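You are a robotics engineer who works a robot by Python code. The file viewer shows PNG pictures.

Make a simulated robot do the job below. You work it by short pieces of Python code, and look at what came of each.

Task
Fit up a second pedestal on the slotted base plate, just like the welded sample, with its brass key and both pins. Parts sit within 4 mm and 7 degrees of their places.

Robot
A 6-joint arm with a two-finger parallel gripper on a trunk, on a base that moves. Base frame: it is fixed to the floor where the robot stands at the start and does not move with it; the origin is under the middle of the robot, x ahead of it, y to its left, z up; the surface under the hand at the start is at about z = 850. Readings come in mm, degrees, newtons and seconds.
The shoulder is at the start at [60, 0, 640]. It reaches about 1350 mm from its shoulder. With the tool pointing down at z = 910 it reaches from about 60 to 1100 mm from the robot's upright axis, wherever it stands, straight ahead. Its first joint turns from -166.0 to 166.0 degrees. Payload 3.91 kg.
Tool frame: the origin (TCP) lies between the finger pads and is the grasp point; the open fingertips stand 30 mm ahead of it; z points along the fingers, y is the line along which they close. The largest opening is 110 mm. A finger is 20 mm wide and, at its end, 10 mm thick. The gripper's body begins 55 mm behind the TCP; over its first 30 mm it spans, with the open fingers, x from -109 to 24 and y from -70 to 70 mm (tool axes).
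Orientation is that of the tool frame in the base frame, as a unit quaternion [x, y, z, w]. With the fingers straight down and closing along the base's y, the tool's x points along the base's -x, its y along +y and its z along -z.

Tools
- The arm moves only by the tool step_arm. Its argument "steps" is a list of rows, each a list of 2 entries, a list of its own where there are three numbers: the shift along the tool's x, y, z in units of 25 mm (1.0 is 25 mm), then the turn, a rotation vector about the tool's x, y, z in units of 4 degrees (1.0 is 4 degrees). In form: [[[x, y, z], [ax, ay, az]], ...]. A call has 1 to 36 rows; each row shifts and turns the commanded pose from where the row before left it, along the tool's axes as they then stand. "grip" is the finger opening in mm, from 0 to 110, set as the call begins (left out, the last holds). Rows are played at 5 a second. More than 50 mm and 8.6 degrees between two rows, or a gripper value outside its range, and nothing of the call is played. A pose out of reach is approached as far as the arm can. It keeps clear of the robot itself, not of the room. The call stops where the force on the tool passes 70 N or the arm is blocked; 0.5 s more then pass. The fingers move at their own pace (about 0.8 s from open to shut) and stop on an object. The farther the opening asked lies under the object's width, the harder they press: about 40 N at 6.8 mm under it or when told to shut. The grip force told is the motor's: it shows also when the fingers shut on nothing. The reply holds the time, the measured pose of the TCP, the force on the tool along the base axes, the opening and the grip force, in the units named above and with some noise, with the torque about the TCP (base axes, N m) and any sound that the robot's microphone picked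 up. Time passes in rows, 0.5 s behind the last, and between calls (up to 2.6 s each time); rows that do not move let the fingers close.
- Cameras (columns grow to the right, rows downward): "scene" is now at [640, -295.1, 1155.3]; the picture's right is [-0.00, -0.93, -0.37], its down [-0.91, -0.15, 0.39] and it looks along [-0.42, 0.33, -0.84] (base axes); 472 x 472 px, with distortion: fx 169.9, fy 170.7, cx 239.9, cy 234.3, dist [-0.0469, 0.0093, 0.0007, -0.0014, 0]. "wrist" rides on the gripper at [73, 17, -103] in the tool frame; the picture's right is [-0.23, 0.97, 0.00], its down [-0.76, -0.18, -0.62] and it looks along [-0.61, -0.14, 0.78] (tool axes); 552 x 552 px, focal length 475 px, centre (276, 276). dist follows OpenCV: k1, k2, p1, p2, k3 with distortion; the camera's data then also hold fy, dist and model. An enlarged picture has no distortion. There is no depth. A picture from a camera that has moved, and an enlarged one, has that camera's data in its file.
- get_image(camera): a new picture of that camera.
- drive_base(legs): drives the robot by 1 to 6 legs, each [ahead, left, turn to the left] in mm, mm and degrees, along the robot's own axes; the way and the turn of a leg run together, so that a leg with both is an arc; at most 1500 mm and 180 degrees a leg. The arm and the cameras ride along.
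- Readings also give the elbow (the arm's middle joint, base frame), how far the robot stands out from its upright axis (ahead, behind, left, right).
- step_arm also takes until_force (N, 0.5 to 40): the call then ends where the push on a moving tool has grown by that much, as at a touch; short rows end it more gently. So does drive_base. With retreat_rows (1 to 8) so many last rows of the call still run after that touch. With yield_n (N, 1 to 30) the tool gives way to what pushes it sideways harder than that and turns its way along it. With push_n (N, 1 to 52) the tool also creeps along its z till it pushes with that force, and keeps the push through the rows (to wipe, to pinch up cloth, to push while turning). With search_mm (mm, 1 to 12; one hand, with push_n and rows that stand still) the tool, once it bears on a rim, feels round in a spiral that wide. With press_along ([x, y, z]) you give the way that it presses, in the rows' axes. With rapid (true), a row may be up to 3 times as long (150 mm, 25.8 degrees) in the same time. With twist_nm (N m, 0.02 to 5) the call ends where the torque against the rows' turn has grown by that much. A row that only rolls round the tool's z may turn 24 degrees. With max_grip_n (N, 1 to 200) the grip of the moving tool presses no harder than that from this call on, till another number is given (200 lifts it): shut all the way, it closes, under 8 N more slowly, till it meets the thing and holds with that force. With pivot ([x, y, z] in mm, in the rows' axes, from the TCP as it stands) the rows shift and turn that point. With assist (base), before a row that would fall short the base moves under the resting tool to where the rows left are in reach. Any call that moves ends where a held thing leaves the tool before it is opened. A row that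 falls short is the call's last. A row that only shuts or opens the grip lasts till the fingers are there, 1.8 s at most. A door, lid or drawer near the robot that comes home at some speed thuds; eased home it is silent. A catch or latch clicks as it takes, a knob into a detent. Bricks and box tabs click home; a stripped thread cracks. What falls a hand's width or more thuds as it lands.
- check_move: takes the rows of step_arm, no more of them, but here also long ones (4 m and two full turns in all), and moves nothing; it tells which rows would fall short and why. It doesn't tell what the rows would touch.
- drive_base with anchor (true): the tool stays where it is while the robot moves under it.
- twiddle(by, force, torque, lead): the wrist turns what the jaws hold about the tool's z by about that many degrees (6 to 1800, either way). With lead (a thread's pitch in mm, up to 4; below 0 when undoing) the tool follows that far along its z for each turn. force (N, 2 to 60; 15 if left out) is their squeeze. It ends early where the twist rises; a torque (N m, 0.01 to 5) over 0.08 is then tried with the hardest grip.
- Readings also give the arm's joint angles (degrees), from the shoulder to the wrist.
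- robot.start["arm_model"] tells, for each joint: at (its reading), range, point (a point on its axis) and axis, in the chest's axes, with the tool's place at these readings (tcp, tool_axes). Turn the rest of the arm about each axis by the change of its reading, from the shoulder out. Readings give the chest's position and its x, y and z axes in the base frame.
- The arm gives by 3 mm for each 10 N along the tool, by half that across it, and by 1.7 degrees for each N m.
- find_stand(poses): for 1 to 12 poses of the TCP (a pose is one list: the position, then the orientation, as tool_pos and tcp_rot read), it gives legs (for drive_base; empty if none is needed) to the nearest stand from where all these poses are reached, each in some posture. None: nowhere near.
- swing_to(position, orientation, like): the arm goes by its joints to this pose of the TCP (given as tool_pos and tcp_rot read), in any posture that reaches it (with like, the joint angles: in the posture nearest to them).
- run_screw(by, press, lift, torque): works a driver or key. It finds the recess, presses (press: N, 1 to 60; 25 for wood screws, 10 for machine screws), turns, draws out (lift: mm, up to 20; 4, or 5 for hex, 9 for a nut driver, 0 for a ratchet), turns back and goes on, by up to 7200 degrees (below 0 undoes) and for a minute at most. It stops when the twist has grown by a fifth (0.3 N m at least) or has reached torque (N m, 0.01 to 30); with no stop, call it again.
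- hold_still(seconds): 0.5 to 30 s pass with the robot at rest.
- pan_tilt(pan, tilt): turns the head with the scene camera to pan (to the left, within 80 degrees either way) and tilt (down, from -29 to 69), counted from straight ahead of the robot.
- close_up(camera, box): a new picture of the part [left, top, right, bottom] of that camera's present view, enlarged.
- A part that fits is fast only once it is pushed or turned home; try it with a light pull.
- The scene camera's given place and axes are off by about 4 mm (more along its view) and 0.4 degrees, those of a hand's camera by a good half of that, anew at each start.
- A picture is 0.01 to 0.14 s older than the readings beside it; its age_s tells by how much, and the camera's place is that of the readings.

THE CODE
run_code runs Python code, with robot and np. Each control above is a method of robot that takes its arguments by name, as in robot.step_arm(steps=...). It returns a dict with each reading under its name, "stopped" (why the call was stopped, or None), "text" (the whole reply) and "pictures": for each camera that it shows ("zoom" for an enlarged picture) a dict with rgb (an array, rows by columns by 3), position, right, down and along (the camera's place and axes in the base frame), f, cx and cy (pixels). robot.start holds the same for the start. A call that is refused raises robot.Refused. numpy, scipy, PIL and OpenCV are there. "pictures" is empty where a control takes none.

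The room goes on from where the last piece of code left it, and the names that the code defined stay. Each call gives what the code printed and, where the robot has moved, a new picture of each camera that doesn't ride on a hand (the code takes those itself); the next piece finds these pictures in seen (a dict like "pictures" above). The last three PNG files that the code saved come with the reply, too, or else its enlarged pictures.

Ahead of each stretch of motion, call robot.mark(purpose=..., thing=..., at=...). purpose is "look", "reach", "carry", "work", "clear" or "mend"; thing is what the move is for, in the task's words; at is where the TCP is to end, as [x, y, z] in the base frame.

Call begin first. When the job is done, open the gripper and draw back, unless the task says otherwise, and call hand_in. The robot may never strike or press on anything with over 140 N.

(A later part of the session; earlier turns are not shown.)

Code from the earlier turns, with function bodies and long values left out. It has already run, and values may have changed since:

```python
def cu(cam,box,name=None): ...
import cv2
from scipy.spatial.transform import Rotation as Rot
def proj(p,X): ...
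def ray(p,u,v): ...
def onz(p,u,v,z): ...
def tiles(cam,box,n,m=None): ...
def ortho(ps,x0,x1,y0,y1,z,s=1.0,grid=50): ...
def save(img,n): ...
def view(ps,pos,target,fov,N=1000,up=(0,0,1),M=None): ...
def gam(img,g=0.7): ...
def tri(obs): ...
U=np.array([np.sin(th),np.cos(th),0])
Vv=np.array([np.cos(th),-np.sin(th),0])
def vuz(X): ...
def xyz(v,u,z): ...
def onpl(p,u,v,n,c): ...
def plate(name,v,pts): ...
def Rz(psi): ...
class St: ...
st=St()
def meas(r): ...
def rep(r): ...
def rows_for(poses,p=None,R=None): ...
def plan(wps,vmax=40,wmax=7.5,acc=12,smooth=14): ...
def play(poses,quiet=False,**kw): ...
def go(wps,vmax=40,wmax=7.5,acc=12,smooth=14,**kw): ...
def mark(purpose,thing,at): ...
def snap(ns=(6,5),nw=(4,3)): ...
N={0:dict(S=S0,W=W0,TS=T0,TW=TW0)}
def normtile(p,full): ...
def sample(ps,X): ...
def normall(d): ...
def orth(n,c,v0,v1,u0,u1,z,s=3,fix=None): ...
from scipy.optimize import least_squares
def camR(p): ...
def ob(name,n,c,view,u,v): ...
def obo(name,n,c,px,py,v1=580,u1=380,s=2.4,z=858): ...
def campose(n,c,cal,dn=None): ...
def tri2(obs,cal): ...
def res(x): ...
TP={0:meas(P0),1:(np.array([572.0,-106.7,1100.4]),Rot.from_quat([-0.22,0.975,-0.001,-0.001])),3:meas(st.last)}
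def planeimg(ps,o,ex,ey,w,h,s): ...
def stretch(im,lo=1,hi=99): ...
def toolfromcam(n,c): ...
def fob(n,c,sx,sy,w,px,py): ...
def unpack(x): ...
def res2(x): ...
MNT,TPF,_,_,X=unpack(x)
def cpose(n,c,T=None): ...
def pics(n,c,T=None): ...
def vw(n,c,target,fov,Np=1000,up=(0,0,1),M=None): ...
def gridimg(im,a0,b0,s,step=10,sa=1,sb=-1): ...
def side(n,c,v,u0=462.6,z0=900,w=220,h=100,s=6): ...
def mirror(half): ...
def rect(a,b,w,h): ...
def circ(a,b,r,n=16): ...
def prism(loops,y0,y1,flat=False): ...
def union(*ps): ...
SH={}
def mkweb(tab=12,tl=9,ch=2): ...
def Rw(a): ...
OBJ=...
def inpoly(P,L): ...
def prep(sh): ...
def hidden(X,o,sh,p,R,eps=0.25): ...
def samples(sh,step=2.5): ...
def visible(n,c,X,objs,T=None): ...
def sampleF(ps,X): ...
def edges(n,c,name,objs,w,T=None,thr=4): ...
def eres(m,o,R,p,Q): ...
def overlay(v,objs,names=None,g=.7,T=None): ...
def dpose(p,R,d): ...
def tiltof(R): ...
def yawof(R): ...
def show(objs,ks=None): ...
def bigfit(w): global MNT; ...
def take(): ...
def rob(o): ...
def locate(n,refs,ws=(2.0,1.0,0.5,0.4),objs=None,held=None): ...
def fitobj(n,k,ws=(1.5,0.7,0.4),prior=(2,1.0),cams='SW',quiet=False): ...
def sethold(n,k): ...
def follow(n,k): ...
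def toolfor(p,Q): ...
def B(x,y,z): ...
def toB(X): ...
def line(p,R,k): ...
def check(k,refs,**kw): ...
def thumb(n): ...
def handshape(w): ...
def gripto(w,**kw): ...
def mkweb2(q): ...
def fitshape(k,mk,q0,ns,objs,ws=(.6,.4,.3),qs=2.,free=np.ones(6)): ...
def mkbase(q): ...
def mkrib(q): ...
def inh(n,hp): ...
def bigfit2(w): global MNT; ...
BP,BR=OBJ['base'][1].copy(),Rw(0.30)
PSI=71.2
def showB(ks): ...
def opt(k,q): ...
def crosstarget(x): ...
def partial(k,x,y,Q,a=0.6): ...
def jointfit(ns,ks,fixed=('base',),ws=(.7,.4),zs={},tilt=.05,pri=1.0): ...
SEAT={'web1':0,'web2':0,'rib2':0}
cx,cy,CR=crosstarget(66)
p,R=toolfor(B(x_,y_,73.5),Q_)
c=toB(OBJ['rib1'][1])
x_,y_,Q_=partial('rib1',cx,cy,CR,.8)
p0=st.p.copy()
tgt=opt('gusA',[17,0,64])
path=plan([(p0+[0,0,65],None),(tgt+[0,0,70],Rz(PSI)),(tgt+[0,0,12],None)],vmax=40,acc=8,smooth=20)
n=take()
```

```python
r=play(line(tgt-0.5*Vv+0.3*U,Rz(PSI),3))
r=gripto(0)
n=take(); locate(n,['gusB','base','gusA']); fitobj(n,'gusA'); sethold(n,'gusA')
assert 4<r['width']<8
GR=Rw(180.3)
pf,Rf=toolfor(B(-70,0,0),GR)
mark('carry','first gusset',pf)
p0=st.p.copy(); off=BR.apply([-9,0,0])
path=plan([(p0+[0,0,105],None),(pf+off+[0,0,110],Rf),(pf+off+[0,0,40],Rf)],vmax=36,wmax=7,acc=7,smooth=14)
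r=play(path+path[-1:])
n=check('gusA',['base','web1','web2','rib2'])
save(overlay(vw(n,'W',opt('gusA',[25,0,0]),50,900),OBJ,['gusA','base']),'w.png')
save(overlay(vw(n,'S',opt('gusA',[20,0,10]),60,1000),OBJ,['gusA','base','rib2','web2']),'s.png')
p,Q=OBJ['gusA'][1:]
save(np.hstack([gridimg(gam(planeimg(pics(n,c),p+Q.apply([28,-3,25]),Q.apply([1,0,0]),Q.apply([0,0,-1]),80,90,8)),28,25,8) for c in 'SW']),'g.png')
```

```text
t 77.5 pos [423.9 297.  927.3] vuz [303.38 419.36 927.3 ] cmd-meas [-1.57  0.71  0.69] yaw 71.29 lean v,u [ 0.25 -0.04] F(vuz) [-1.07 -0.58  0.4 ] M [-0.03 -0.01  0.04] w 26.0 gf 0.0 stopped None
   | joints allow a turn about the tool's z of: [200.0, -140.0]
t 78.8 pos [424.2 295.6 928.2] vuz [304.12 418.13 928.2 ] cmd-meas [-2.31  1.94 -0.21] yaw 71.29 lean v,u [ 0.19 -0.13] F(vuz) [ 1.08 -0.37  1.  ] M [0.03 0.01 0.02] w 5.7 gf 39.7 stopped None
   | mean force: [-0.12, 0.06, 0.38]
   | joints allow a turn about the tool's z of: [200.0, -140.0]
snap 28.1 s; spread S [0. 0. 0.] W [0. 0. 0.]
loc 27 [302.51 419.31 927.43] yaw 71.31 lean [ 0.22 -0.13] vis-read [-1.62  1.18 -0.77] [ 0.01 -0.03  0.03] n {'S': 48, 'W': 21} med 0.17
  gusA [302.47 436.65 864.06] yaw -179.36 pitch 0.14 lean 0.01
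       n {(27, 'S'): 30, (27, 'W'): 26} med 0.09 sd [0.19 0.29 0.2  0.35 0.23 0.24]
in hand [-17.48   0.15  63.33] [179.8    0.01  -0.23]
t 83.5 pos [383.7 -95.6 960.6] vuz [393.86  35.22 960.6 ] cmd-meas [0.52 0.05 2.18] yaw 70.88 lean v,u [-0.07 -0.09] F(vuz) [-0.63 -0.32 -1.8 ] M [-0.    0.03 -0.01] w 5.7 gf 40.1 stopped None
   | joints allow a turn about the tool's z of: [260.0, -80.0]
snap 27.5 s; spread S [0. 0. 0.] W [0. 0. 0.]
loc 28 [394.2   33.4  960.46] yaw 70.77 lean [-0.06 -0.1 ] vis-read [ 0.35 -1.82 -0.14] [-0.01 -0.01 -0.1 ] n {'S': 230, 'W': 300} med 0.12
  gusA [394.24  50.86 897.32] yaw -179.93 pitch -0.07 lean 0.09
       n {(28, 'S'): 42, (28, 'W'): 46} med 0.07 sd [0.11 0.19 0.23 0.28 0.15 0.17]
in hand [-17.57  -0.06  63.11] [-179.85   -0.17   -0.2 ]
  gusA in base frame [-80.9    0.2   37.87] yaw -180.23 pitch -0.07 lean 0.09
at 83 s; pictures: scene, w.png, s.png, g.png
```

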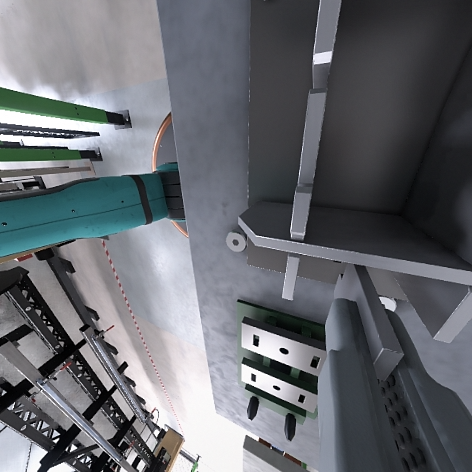

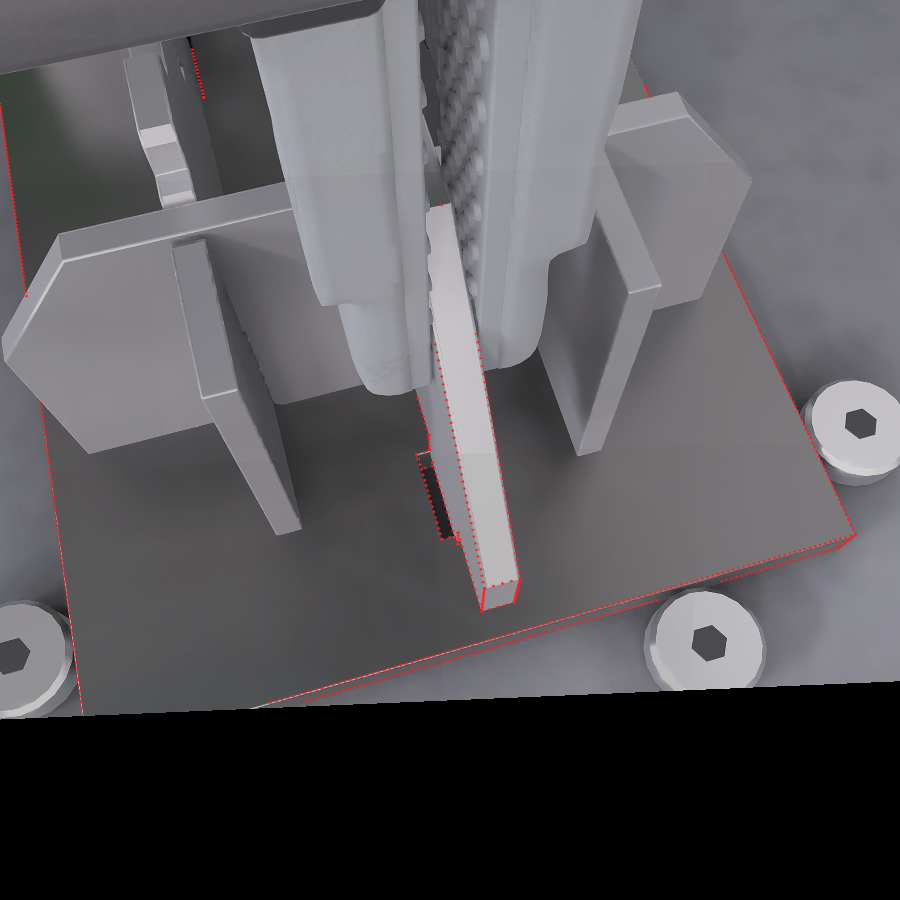

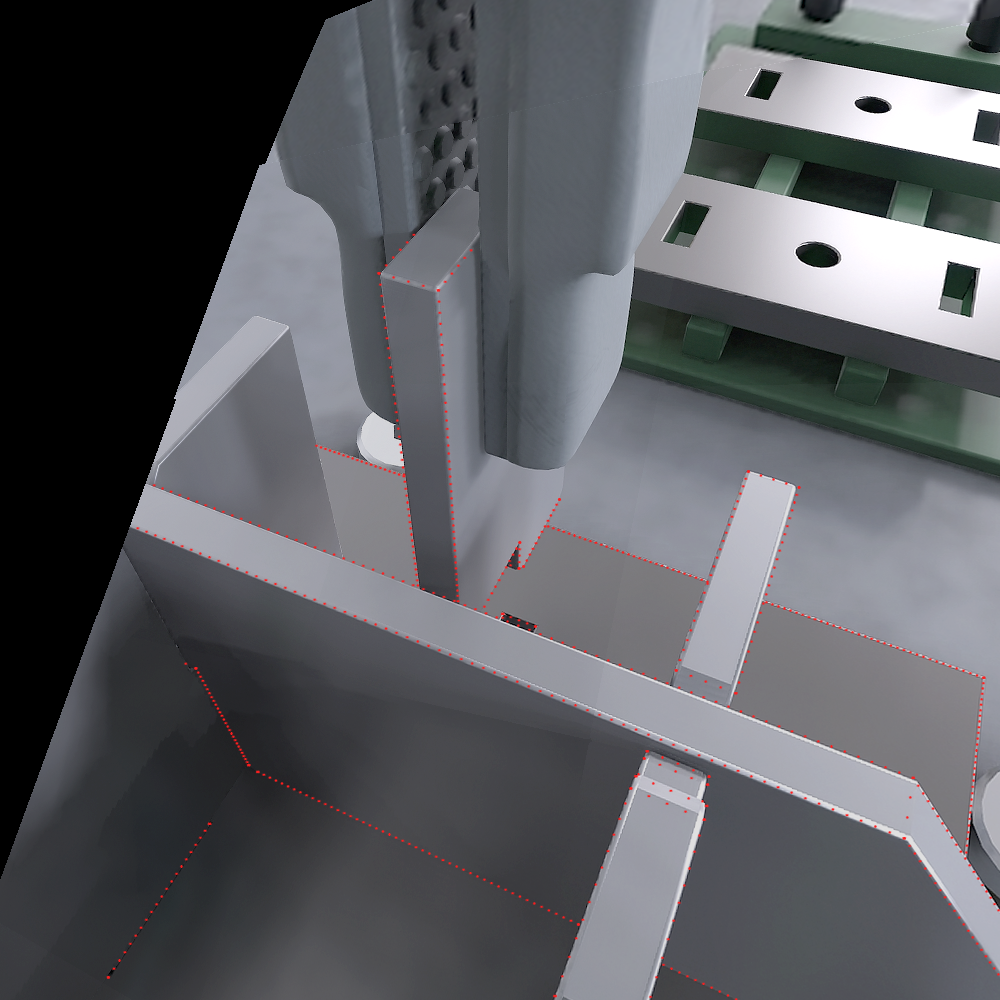

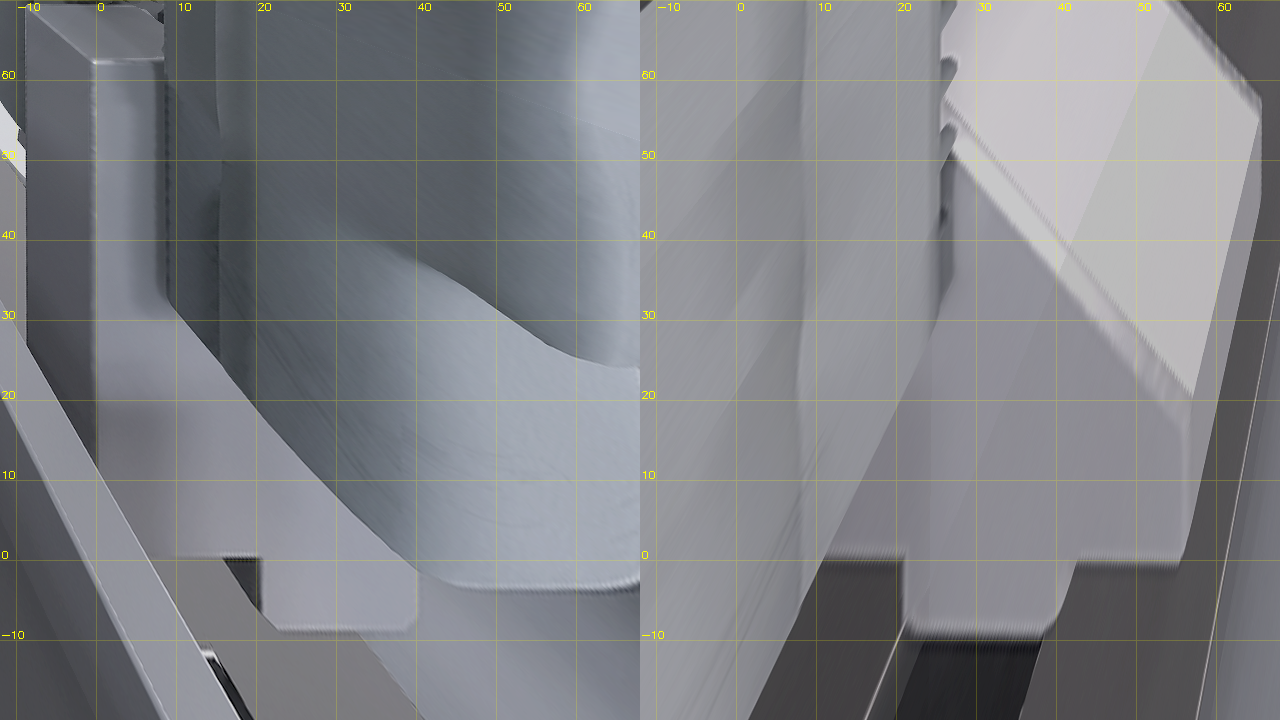

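```python
SH['gus']=prism([[(0,0),(20.6,0),(20.6,-7),(22.6,-9),(38.5,-9),(40.5,-7),(40.5,0),(56,0),(56,16),(16,62),(0,62)]],-2.95,2.95)
jointfit([n],['web1','web2','rib2','gusA'],zs=SEAT); sethold(n,'gusA')
p,R=toolfor(B(-71.2,0,13),GR)
path=plan([(p,R)],vmax=10,acc=4)
r=play(path+path[-1:],until_force=6)
n=check('gusA',['base','web1','web2','rib2']); thumb(n)
```

```text
web1 in base frame [ -0.04 -34.64  -0.  ] yaw -0.04 pitch 0.01 lean -0.01
  web2 in base frame [ 0.07 35.56  0.01] yaw 0.09 pitch -0.00 lean -0.02
  rib2 in base frame [-65.83   0.72   0.02] yaw -89.78 pitch -0.01 lean -0.00
  gusA in base frame [-80.7    0.09  38.07] yaw -180.18 pitch 0.05 lean -0.11
   counts {'web1': 77, 'web2': 199, 'rib2': 152, 'gusA': 82, 'base': 113}
in hand [-17.44  -0.02  62.83] [-179.96   -0.12   -0.13]
t 85.1 pos [386.2 -88.3 937.7] vuz [393.83  42.93 937.7 ] cmd-meas [ 0.64  0.31 -2.39] yaw 70.88 lean v,u [-0.23 -0.12] F(vuz) [-0.67  0.4  -1.5 ] M [ 0.03 -0.01 -0.03] w 5.7 gf 39.7 stopped None
   | joints allow a turn about the tool's z of: [250.0, -80.0]
snap 25.0 s; spread S [0. 0. 0.] W [0. 0. 0.]
loc 29 [394.73  42.86 937.35] yaw 70.87 lean [-0.2  -0.15] vis-read [ 0.89 -0.08 -0.35] [-0.03 -0.03 -0.  ] n {'S': 184, 'W': 272} med 0.06
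  gusA [394.61  60.39 873.91] yaw -179.91 pitch -0.19 lean -0.22
       n {(29, 'S'): 11, (29, 'W'): 41} med 0.03 sd [0.22 0.29 0.31 0.54 0.2  0.22]
in hand [-17.7  -0.1  63.4] [179.98  -0.34  -0.12]
  gusA in base frame [-71.36  -0.22  14.45] yaw -180.21 pitch -0.19 lean -0.22
at 85 s; pictures: scene, w.png
```

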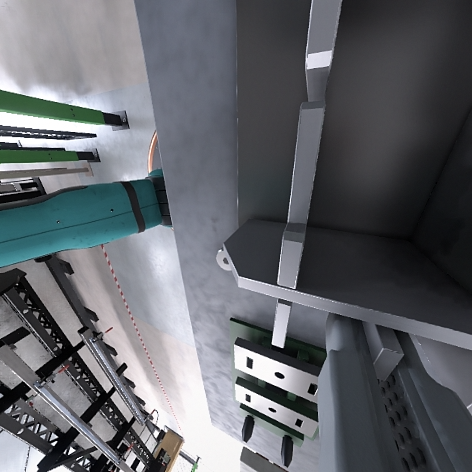

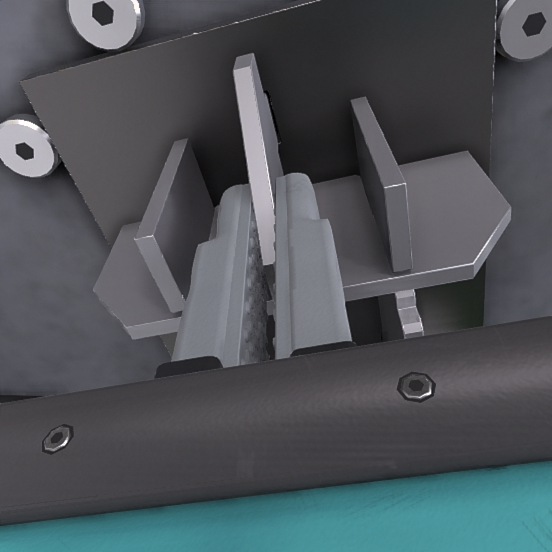

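```python
Q_=OBJ['gusA'][2]
r=play([toolfor(B(x,-0.15,z),Q_) for x,z in ((-70.6,12.5),(-70.1,10.5),(-70,9),(-70,7.5),(-69.9,5.5),(-69.9,3.5),(-69.9,1.5),(-69.9,0),(-69.9,-1.5))],until_force=7)
n=check('gusA',['base','web1','web2','rib2']); thumb(n)
```

```text
t 87.1 pos [386.3 -85.1 923. ] vuz [392.88  45.99 923.  ] cmd-meas [ 1.77 -1.67 -1.6 ] yaw 71.35 lean v,u [ 0.19 -0.13] F(vuz) [-0.56 -0.83  5.7 ] M [ 0.   -0.01 -0.03] w 5.7 gf 40.2 stopped None
   | joints allow a turn about the tool's z of: [250.0, -80.0]
snap 25.4 s; spread S [0. 0. 0.] W [0. 0. 0.]
loc 30 [394.43  44.95 922.78] yaw 71.33 lean [ 0.2  -0.18] vis-read [ 1.55 -1.04 -0.22] [-0.04 -0.01 -0.02] n {'S': 170, 'W': 249} med 0.07
  gusA [394.64  62.52 859.28] yaw -179.51 pitch -0.19 lean 0.16
       n {(30, 'W'): 30} med 0.02 sd [0.34 0.56 1.7  0.83 0.4  0.42]
in hand [-17.76  -0.12  63.45] [179.96  -0.37  -0.06]
  gusA in base frame [-69.24  -0.25  -0.17] yaw -179.81 pitch -0.19 lean 0.16
at 87 s; pictures: scene, w.png
```

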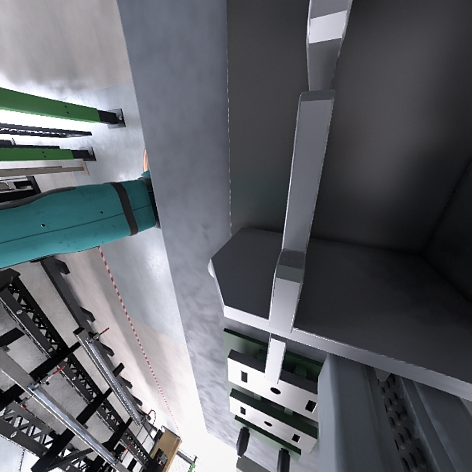

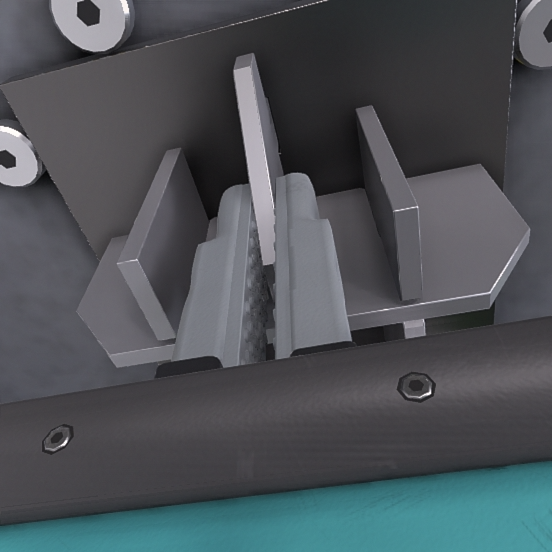

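```python
SEAT['gusA']=0; N[n]['keep']=True; N[28]['keep']=True
mark('clear','first gusset',st.p+[0,0,80])
r=gripto(22)
p0=st.p.copy(); tgt=opt('gusB',[17,0,64])
mark('reach','second gusset',tgt)
path=plan([(p0+BR.apply([-2,0,82]),None),(tgt+[0,0,70],Rz(PSI)),(tgt+[0,0,14],None)],vmax=40,acc=8,smooth=18)
r=play(path+path[-1:])
n=take(); locate(n,['lug','gusB','base','rib1']); thumb(n)
```

```text
t 88.2 pos [388.2 -84.9 924.1] vuz [394.61  46.8  924.1 ] cmd-meas [-0.18 -1.85 -1.32] yaw 71.35 lean v,u [ 0.19 -0.13] F(vuz) [ 0.48 -0.47  0.3 ] M [-0.02  0.03  0.  ] w 21.4 gf 0.0 stopped None
   | mean force: [-0.08, -0.27, 0.46]
   | joints allow a turn about the tool's z of: [250.0, -80.0]
t 92.9 pos [458.  397.2 941.7] vuz [302.82 525.2  941.7 ] cmd-meas [-1.13 -0.25  0.3 ] yaw 70.78 lean v,u [-0.12  0.23] F(vuz) [-0.07  0.19  0.  ] M [0.02 0.02 0.04] w 21.4 gf 0.0 stopped None
   | joints allow a turn about the tool's z of: [190.0, -140.0]
snap 25.8 s; spread S [0. 0. 0.] W [0. 0. 0.]
loc 31 [302.29 525.4  941.41] yaw 70.81 lean [-0.12  0.23] vis-read [-0.53  0.2  -0.29] [0.01 0.   0.02] n {'S': 37, 'W': 48} med 0.06
at 93 s; pictures: scene, w.png
```

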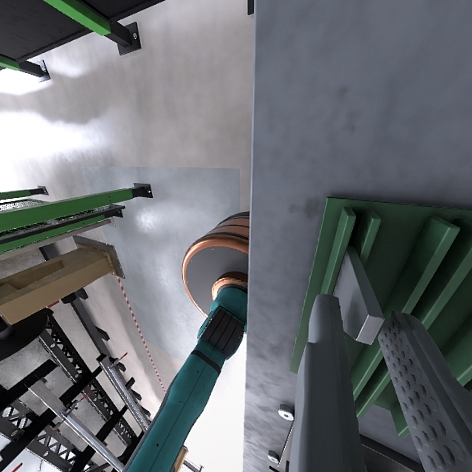

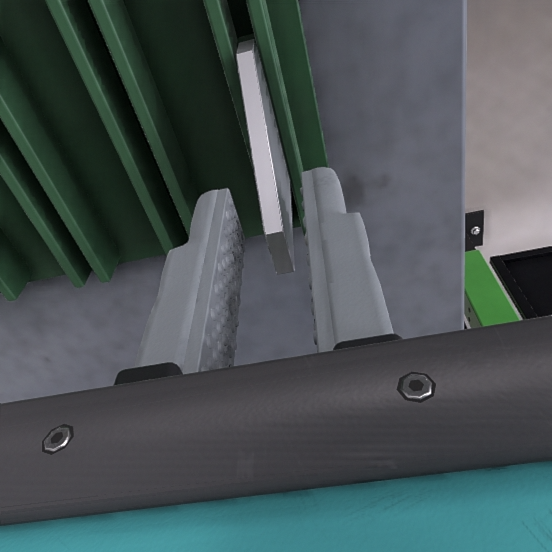

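```python
r=play(line(tgt+0.3*Vv+0.2*U,Rz(PSI),3))
r=gripto(0)
n=take(); locate(n,['gusB','base','rib1']); fitobj(n,'gusB'); sethold(n,'gusB')
assert 4<r['width']<8
pf,Rf=toolfor(B(70,0,0),BR)
mark('carry','second gusset',pf)
p0=st.p.copy(); off=BR.apply([9,0,0]); a=p0+[0,0,70]; b=pf+off+[0,0,112]
mid=(a+b)/2; mid[2]=b[2]
path=plan([(a,None),(mid,Rz(PSI-90)),(b,Rf),(pf+off*.8+[0,0,36],Rf)],vmax=36,wmax=8,acc=7,smooth=14)
print(robot.check_move(steps=rows_for(path[:36]))['text'])
r=play(path+path[-1:])
n=check('gusB',['base','web1','web2','rib1']); thumb(n)
jointfit([n],['web1','web2','rib1','gusB'],zs=SEAT); sethold(n,'gusB')
```

```text
t 93.8 pos [458.2 397.1 928.4] vuz [303.04 525.17 928.4 ] cmd-meas [-1.05 -0.02 -0.4 ] yaw 71.29 lean v,u [-0.35  0.1 ] F(vuz) [-0.09 -0.67 -0.3 ] M [-0.01 -0.01  0.03] w 21.4 gf 0.1 stopped None
   | joints allow a turn about the tool's z of: [190.0, -140.0]
t 94.4 pos [457.4 397.  928.1] vuz [302.31 524.81 928.1 ] cmd-meas [-0.33  0.33 -0.1 ] yaw 71.29 lean v,u [-0.25  0.04] F(vuz) [0.28 0.1  0.4 ] M [ 0.02 -0.03  0.02] w 5.6 gf 39.9 stopped None
   | mean force: [0.03, 0.17, 0.39]
   | joints allow a turn about the tool's z of: [190.0, -140.0]
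snap 26.5 s; spread S [0. 0. 0.] W [0. 0. 0.]
loc 32 [301.72 525.59 927.95] yaw 71.29 lean [-0.23  0.06] vis-read [-0.59  0.78 -0.15] [ 0.02 -0.02 -0.  ] n {'S': 26, 'W': 21} med 0.09
  gusB [301.18 541.95 863.81] yaw -179.36 pitch -0.03 lean -0.50
       n {(32, 'S'): 25, (32, 'W'): 22} med 0.06 sd [0.21 0.32 0.34 0.53 0.26 0.26]
in hand [-16.29   0.17  64.15] [179.73   0.03  -0.25]
every row is in reach
t 101.2 pos [446.1  82.9 963. ] vuz [394.42 224.31 963.  ] cmd-meas [-0.68  0.98 -3.41] yaw -109.12 lean v,u [0. 0.] F(vuz) [-0.04  1.04 -1.3 ] M [0.02 0.01 0.  ] w 5.6 gf 39.5 stopped None
   | joints allow a turn about the tool's z of: [50.0, -290.0]
snap 25.1 s; spread S [0. 0. 0.] W [0. 0. 0.]
loc 33 [395.14 224.24 962.35] yaw -109.10 lean [ 0.03 -0.07] vis-read [ 0.72 -0.07 -0.65] [-0.07 -0.03  0.02] n {'S': 113, 'W': 297} med 0.09
  gusB [395.09 208.41 896.48] yaw 0.48 pitch -0.68 lean 0.13
       n {(33, 'S'): 23, (33, 'W'): 37} med 0.08 sd [0.16 0.44 0.42 0.45 0.19 0.28]
in hand [-15.75  -0.08  65.89] [-179.85   -0.62   -0.48]
  gusB in base frame [76.65 -1.47 37.03] yaw 0.18 pitch -0.68 lean 0.13
  web1 in base frame [ -0.43 -34.57   0.01] yaw -0.05 pitch 0.01 lean 0.01
  web2 in base frame [ 0.21 34.86 -0.  ] yaw 0.48 pitch -0.01 lean 0.00
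  rib1 in base frame [66.15  0.83 -0.01] yaw -90.34 pitch -0.01 lean 0.01
  gusB in base frame [76.68 -1.33 36.67] yaw 0.05 pitch -0.69 lean 0.09
   counts {'web1': 136, 'web2': 74, 'rib1': 145, 'gusB': 57, 'base': 88}
in hand [-15.57  -0.17  66.17] [-179.87   -0.69   -0.39]
at 101 s; pictures: scene, w.png
```

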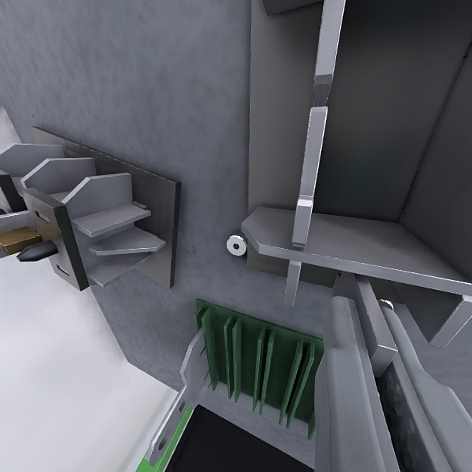

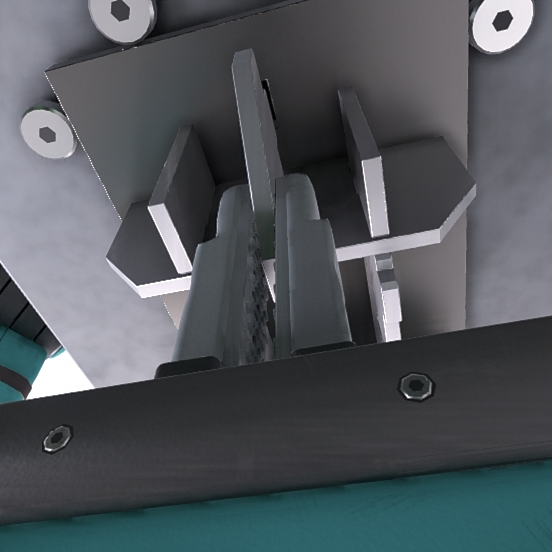

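```python
N[n]['keep']=True
p,Q=OBJ['gusB'][1:]
save(np.hstack([gridimg(gam(planeimg(pics(n,c),p+Q.apply([28,-3,28]),Q.apply([1,0,0]),Q.apply([0,0,-1]),80,90,8)),28,28,8) for c in 'SW']),'g.png')
save(overlay(vw(n,'W',opt('gusB',[25,0,20]),40,900),OBJ,['gusB','base']),'w.png')
save(overlay(vw(n,'S',opt('gusB',[10,0,30]),50,1000),OBJ,['gusB','base','rib1','web1']),'s.png')
```

```text
at 101 s; pictures: g.png, w.png, s.png
```

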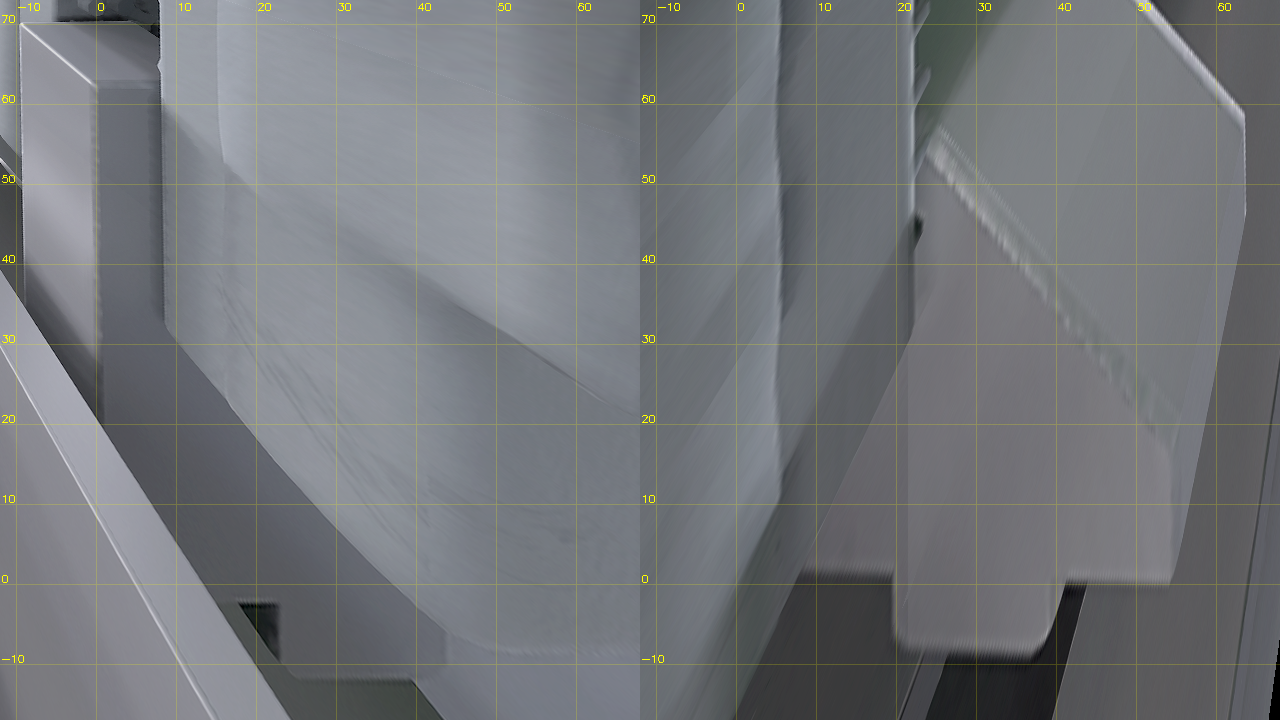

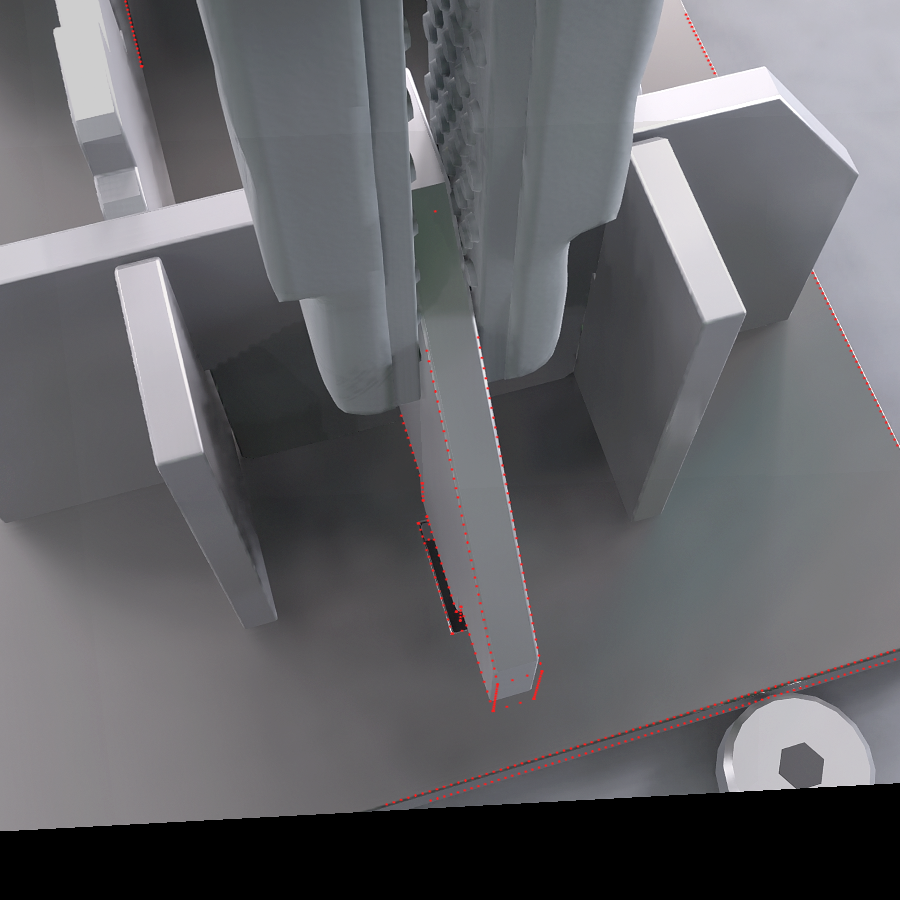

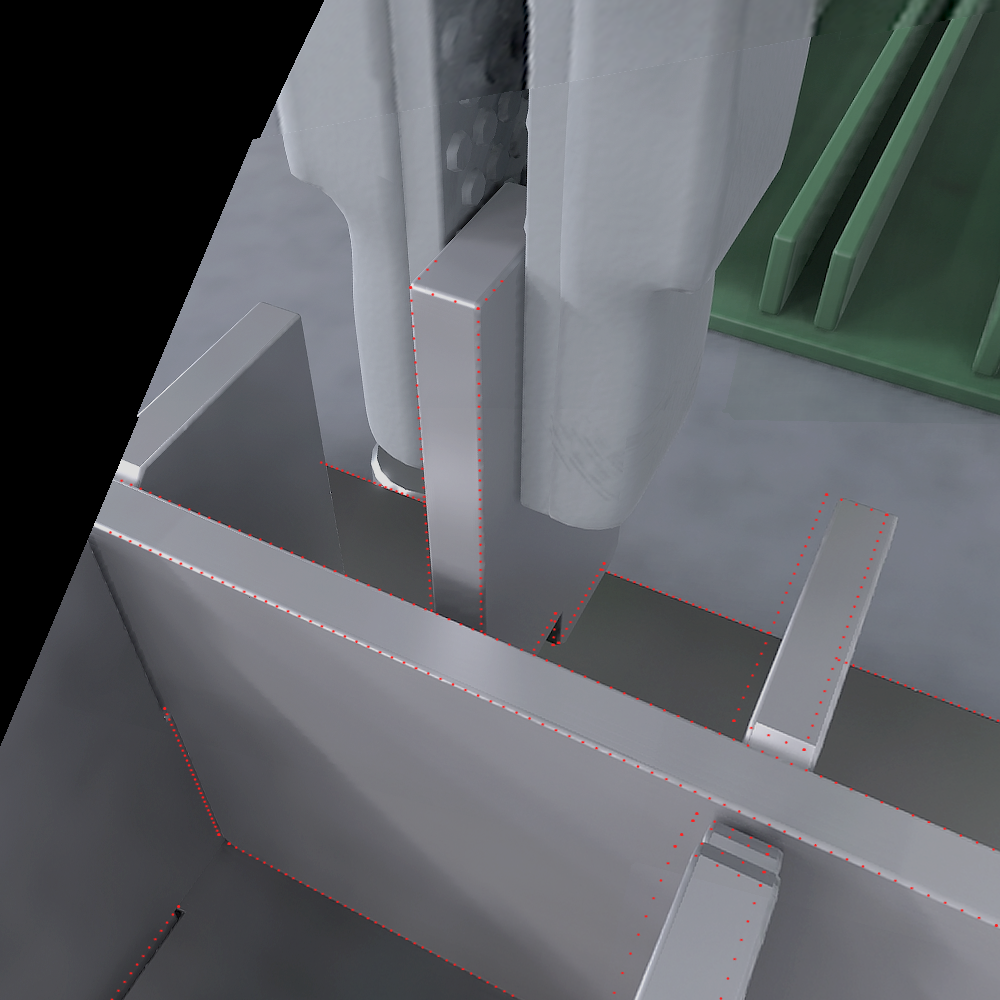

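```python
def toolview(n,c,tp,fov,Np=700):
    T=(np.zeros(3),Rot.identity()); ps=pics(n,c,T)
    return view(ps,ps[0]['position'],tp,fov,Np,up=(0,0,-1))
ims=[]
for c,fov in (('S',45),('W',30)):
    a,b=[cv2.cvtColor(toolview(k,c,np.array([0,0,30.]),fov)['rgb'],cv2.COLOR_RGB2GRAY).astype(np.float32) for k in (32,33)]
    e=[np.clip(np.hypot(cv2.Sobel(cv2.GaussianBlur(i,(0,0),1),-1,1,0),cv2.Sobel(cv2.GaussianBlur(i,(0,0),1),-1,0,1))*10,0,255) for i in (a,b)]
    ims.append(np.stack([e[0],e[1],e[1]],-1).astype(np.uint8))
save(np.hstack(ims),'a.png')
for k in (28,32,33): print(k,[(c,N[k][c]['age_s'],{p['age_s'] for p in N[k]['T'+c]}) for c in 'SW'])
for k in (3,16,28,32,33):
    Rs,Rw_=camR(N[k]['S']),camR(N[k]['W']); print(k,Rs.T@(N[k]['W']['position']-N[k]['S']['position']),Rot.from_matrix(Rs.T@Rw_).as_rotvec(degrees=True))
```

```text
28 [('S', 0.038, {0.038}), ('W', 0.04, {0.04})]
32 [('S', 0.03, {0.03}), ('W', 0.031, {0.031})]
33 [('S', 0.038, {0.038}), ('W', 0.04, {0.04})]
3 [ -5.74 154.26   2.69] [ -33.69   90.63 -139.5 ]
16 [ -7.01 154.75   4.3 ] [ -33.64   90.62 -139.43]
28 [ -5.6  154.42   2.43] [ -33.66   90.75 -139.41]
32 [ -6.62 155.51   2.67] [ -33.61   90.63 -139.47]
33 [ -6.03 156.24   3.7 ] [ -33.7    90.61 -139.43]
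at 101 s; pictures: a.png
```

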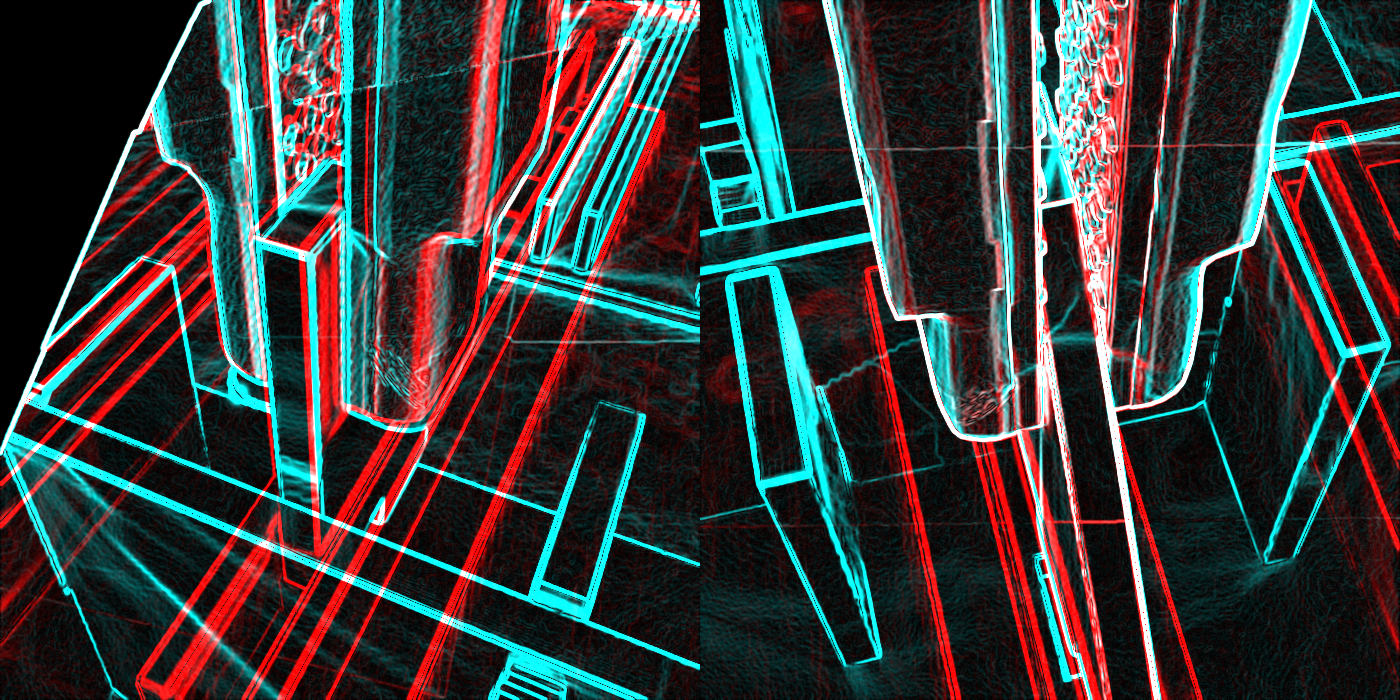

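```python
def fithand(ns,k,ws=(1.0,.6,.35),thr=2,plane=True):
    for w in ws:
        Ms={}
        for n in ns:
            follow(n,k)
            for c in 'SW':
                m=edges(n,c,k,OBJ,w,thr=thr)
                if m is not None: Ms[n,c]=m
        def f(x):
            p,Q=dpose(st.hp,st.hR,x); out=[rob(eres(m,MNT[c][0],MNT[c][1].as_matrix(),p,Q)/np.hypot(m[:,9],w*.2)) for (n,c),m in Ms.items()]
            if plane:
                ny=Q.apply([0,1.,0]); ny=ny*np.sign(ny[1]); out.append([ny[0]/.002,ny[2]/.002,((p-[0,-.15,18])@ny)/.08])
            return np.concatenate(out+[x/2])
        s=least_squares(f,np.zeros(6)); st.hp,st.hR=dpose(st.hp,st.hR,s.x)
    follow(ns[-1],k); print('in hand',st.hp,st.hR.as_euler('xyz',degrees=True),{a:len(m) for a,m in Ms.items()},'sd',np.sqrt(np.diag(np.linalg.inv(s.jac.T@s.jac))))
st.hp=np.array([-16.4,-.15,64.1]); st.hR=Rot.from_euler('xyz',[180,0,0],degrees=True)
fithand([32,33],'gusB',ws=(.5,.35))
jointfit([n],['web1','web2','rib1'],zs=SEAT,ws=(1.5,1,.6,.4),tilt=.3,pri=2); follow(n,'gusB'); showB(['gusB'])
p,Q=OBJ['gusB'][1:]
save(np.hstack([gridimg(gam(planeimg(pics(n,c),p+Q.apply([28,-3,28]),Q.apply([1,0,0]),Q.apply([0,0,-1]),80,90,8)),28,28,8) for c in 'SW']),'g.png')
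save(overlay(vw(n,'W',opt('gusB',[25,0,20]),44,1000),OBJ,['gusB','base','web1','web2','rib1']),'w.png')
save(overlay(vw(n,'S',opt('gusB',[-20,0,30]),70,1000),OBJ,['gusB','base','rib1','web1','web2']),'s.png')
```

```text
in hand [-16.21  -0.13  64.16] [179.99   0.12  -0.04] {(32, 'S'): 25, (32, 'W'): 22, (33, 'S'): 14, (33, 'W'): 41} sd [0.18 0.08 0.2  0.08 0.31 0.09]
  web1 in base frame [ -0.4  -34.55   0.  ] yaw -0.04 pitch 0.06 lean 0.05
  web2 in base frame [ 0.18 34.73 -0.  ] yaw 0.48 pitch -0.11 lean -0.09
  rib1 in base frame [66.17  0.87 -0.  ] yaw -90.34 pitch -0.08 lean 0.10
   counts {'web1': 137, 'web2': 74, 'rib1': 145, 'base': 90}
  gusB in base frame [76.01 -1.38 38.67] yaw -0.29 pitch 0.16 lean -0.03
at 101 s; pictures: g.png, w.png, s.png
```

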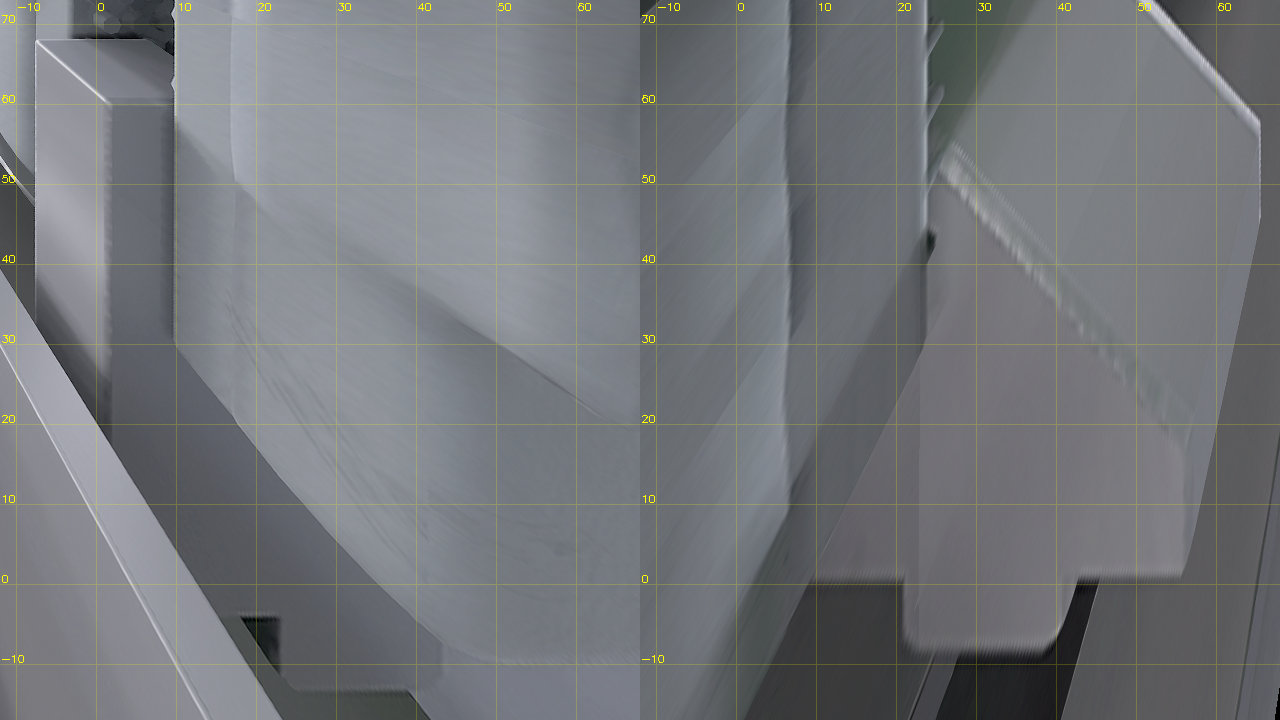

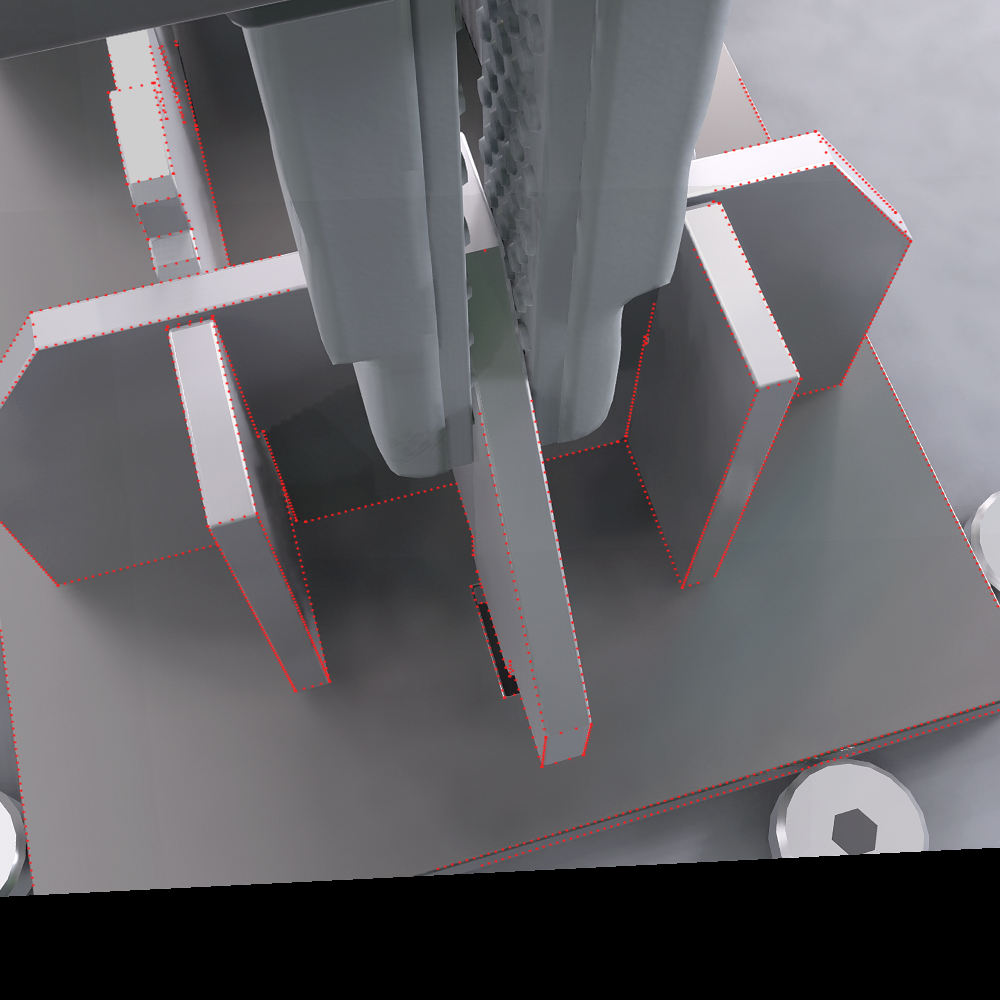

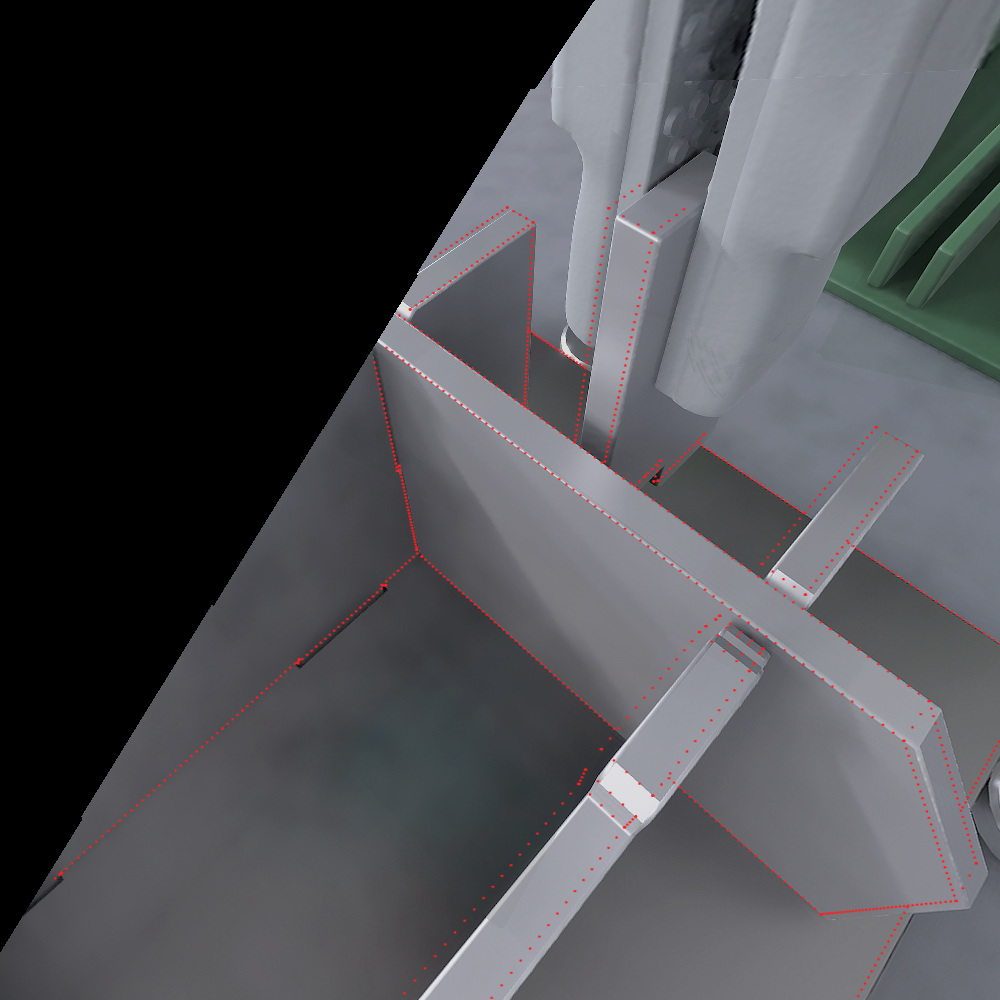

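```python
def cmpimg(k1,k2,c,fov,Np=700):
    a,b=[cv2.cvtColor(toolview(k,c,np.array([0,0,10.]),fov,Np)['rgb'],cv2.COLOR_RGB2GRAY).astype(np.float32) for k in (k1,k2)]
    e=[np.clip(np.hypot(cv2.Sobel(cv2.GaussianBlur(np.log(i+10),(0,0),1),-1,1,0),cv2.Sobel(cv2.GaussianBlur(np.log(i+10),(0,0),1),-1,0,1))*900,0,255) for i in (a,b)]
    return np.stack([e[0],e[1],e[1]],-1).astype(np.uint8)
save(np.hstack([cmpimg(28,33,'S',45),cmpimg(28,33,'W',30)]),'a.png')
save(np.hstack([toolview(k,'S',np.array([0,0,10.]),45,700)['rgb'] for k in (28,33)]),'b.png')
save(np.hstack([gam(toolview(k,'S',np.array([0,0,10.]),45,700)['rgb']) for k in (27,32)]),'c.png')
```

```text
at 101 s; pictures: a.png, b.png, c.png
```

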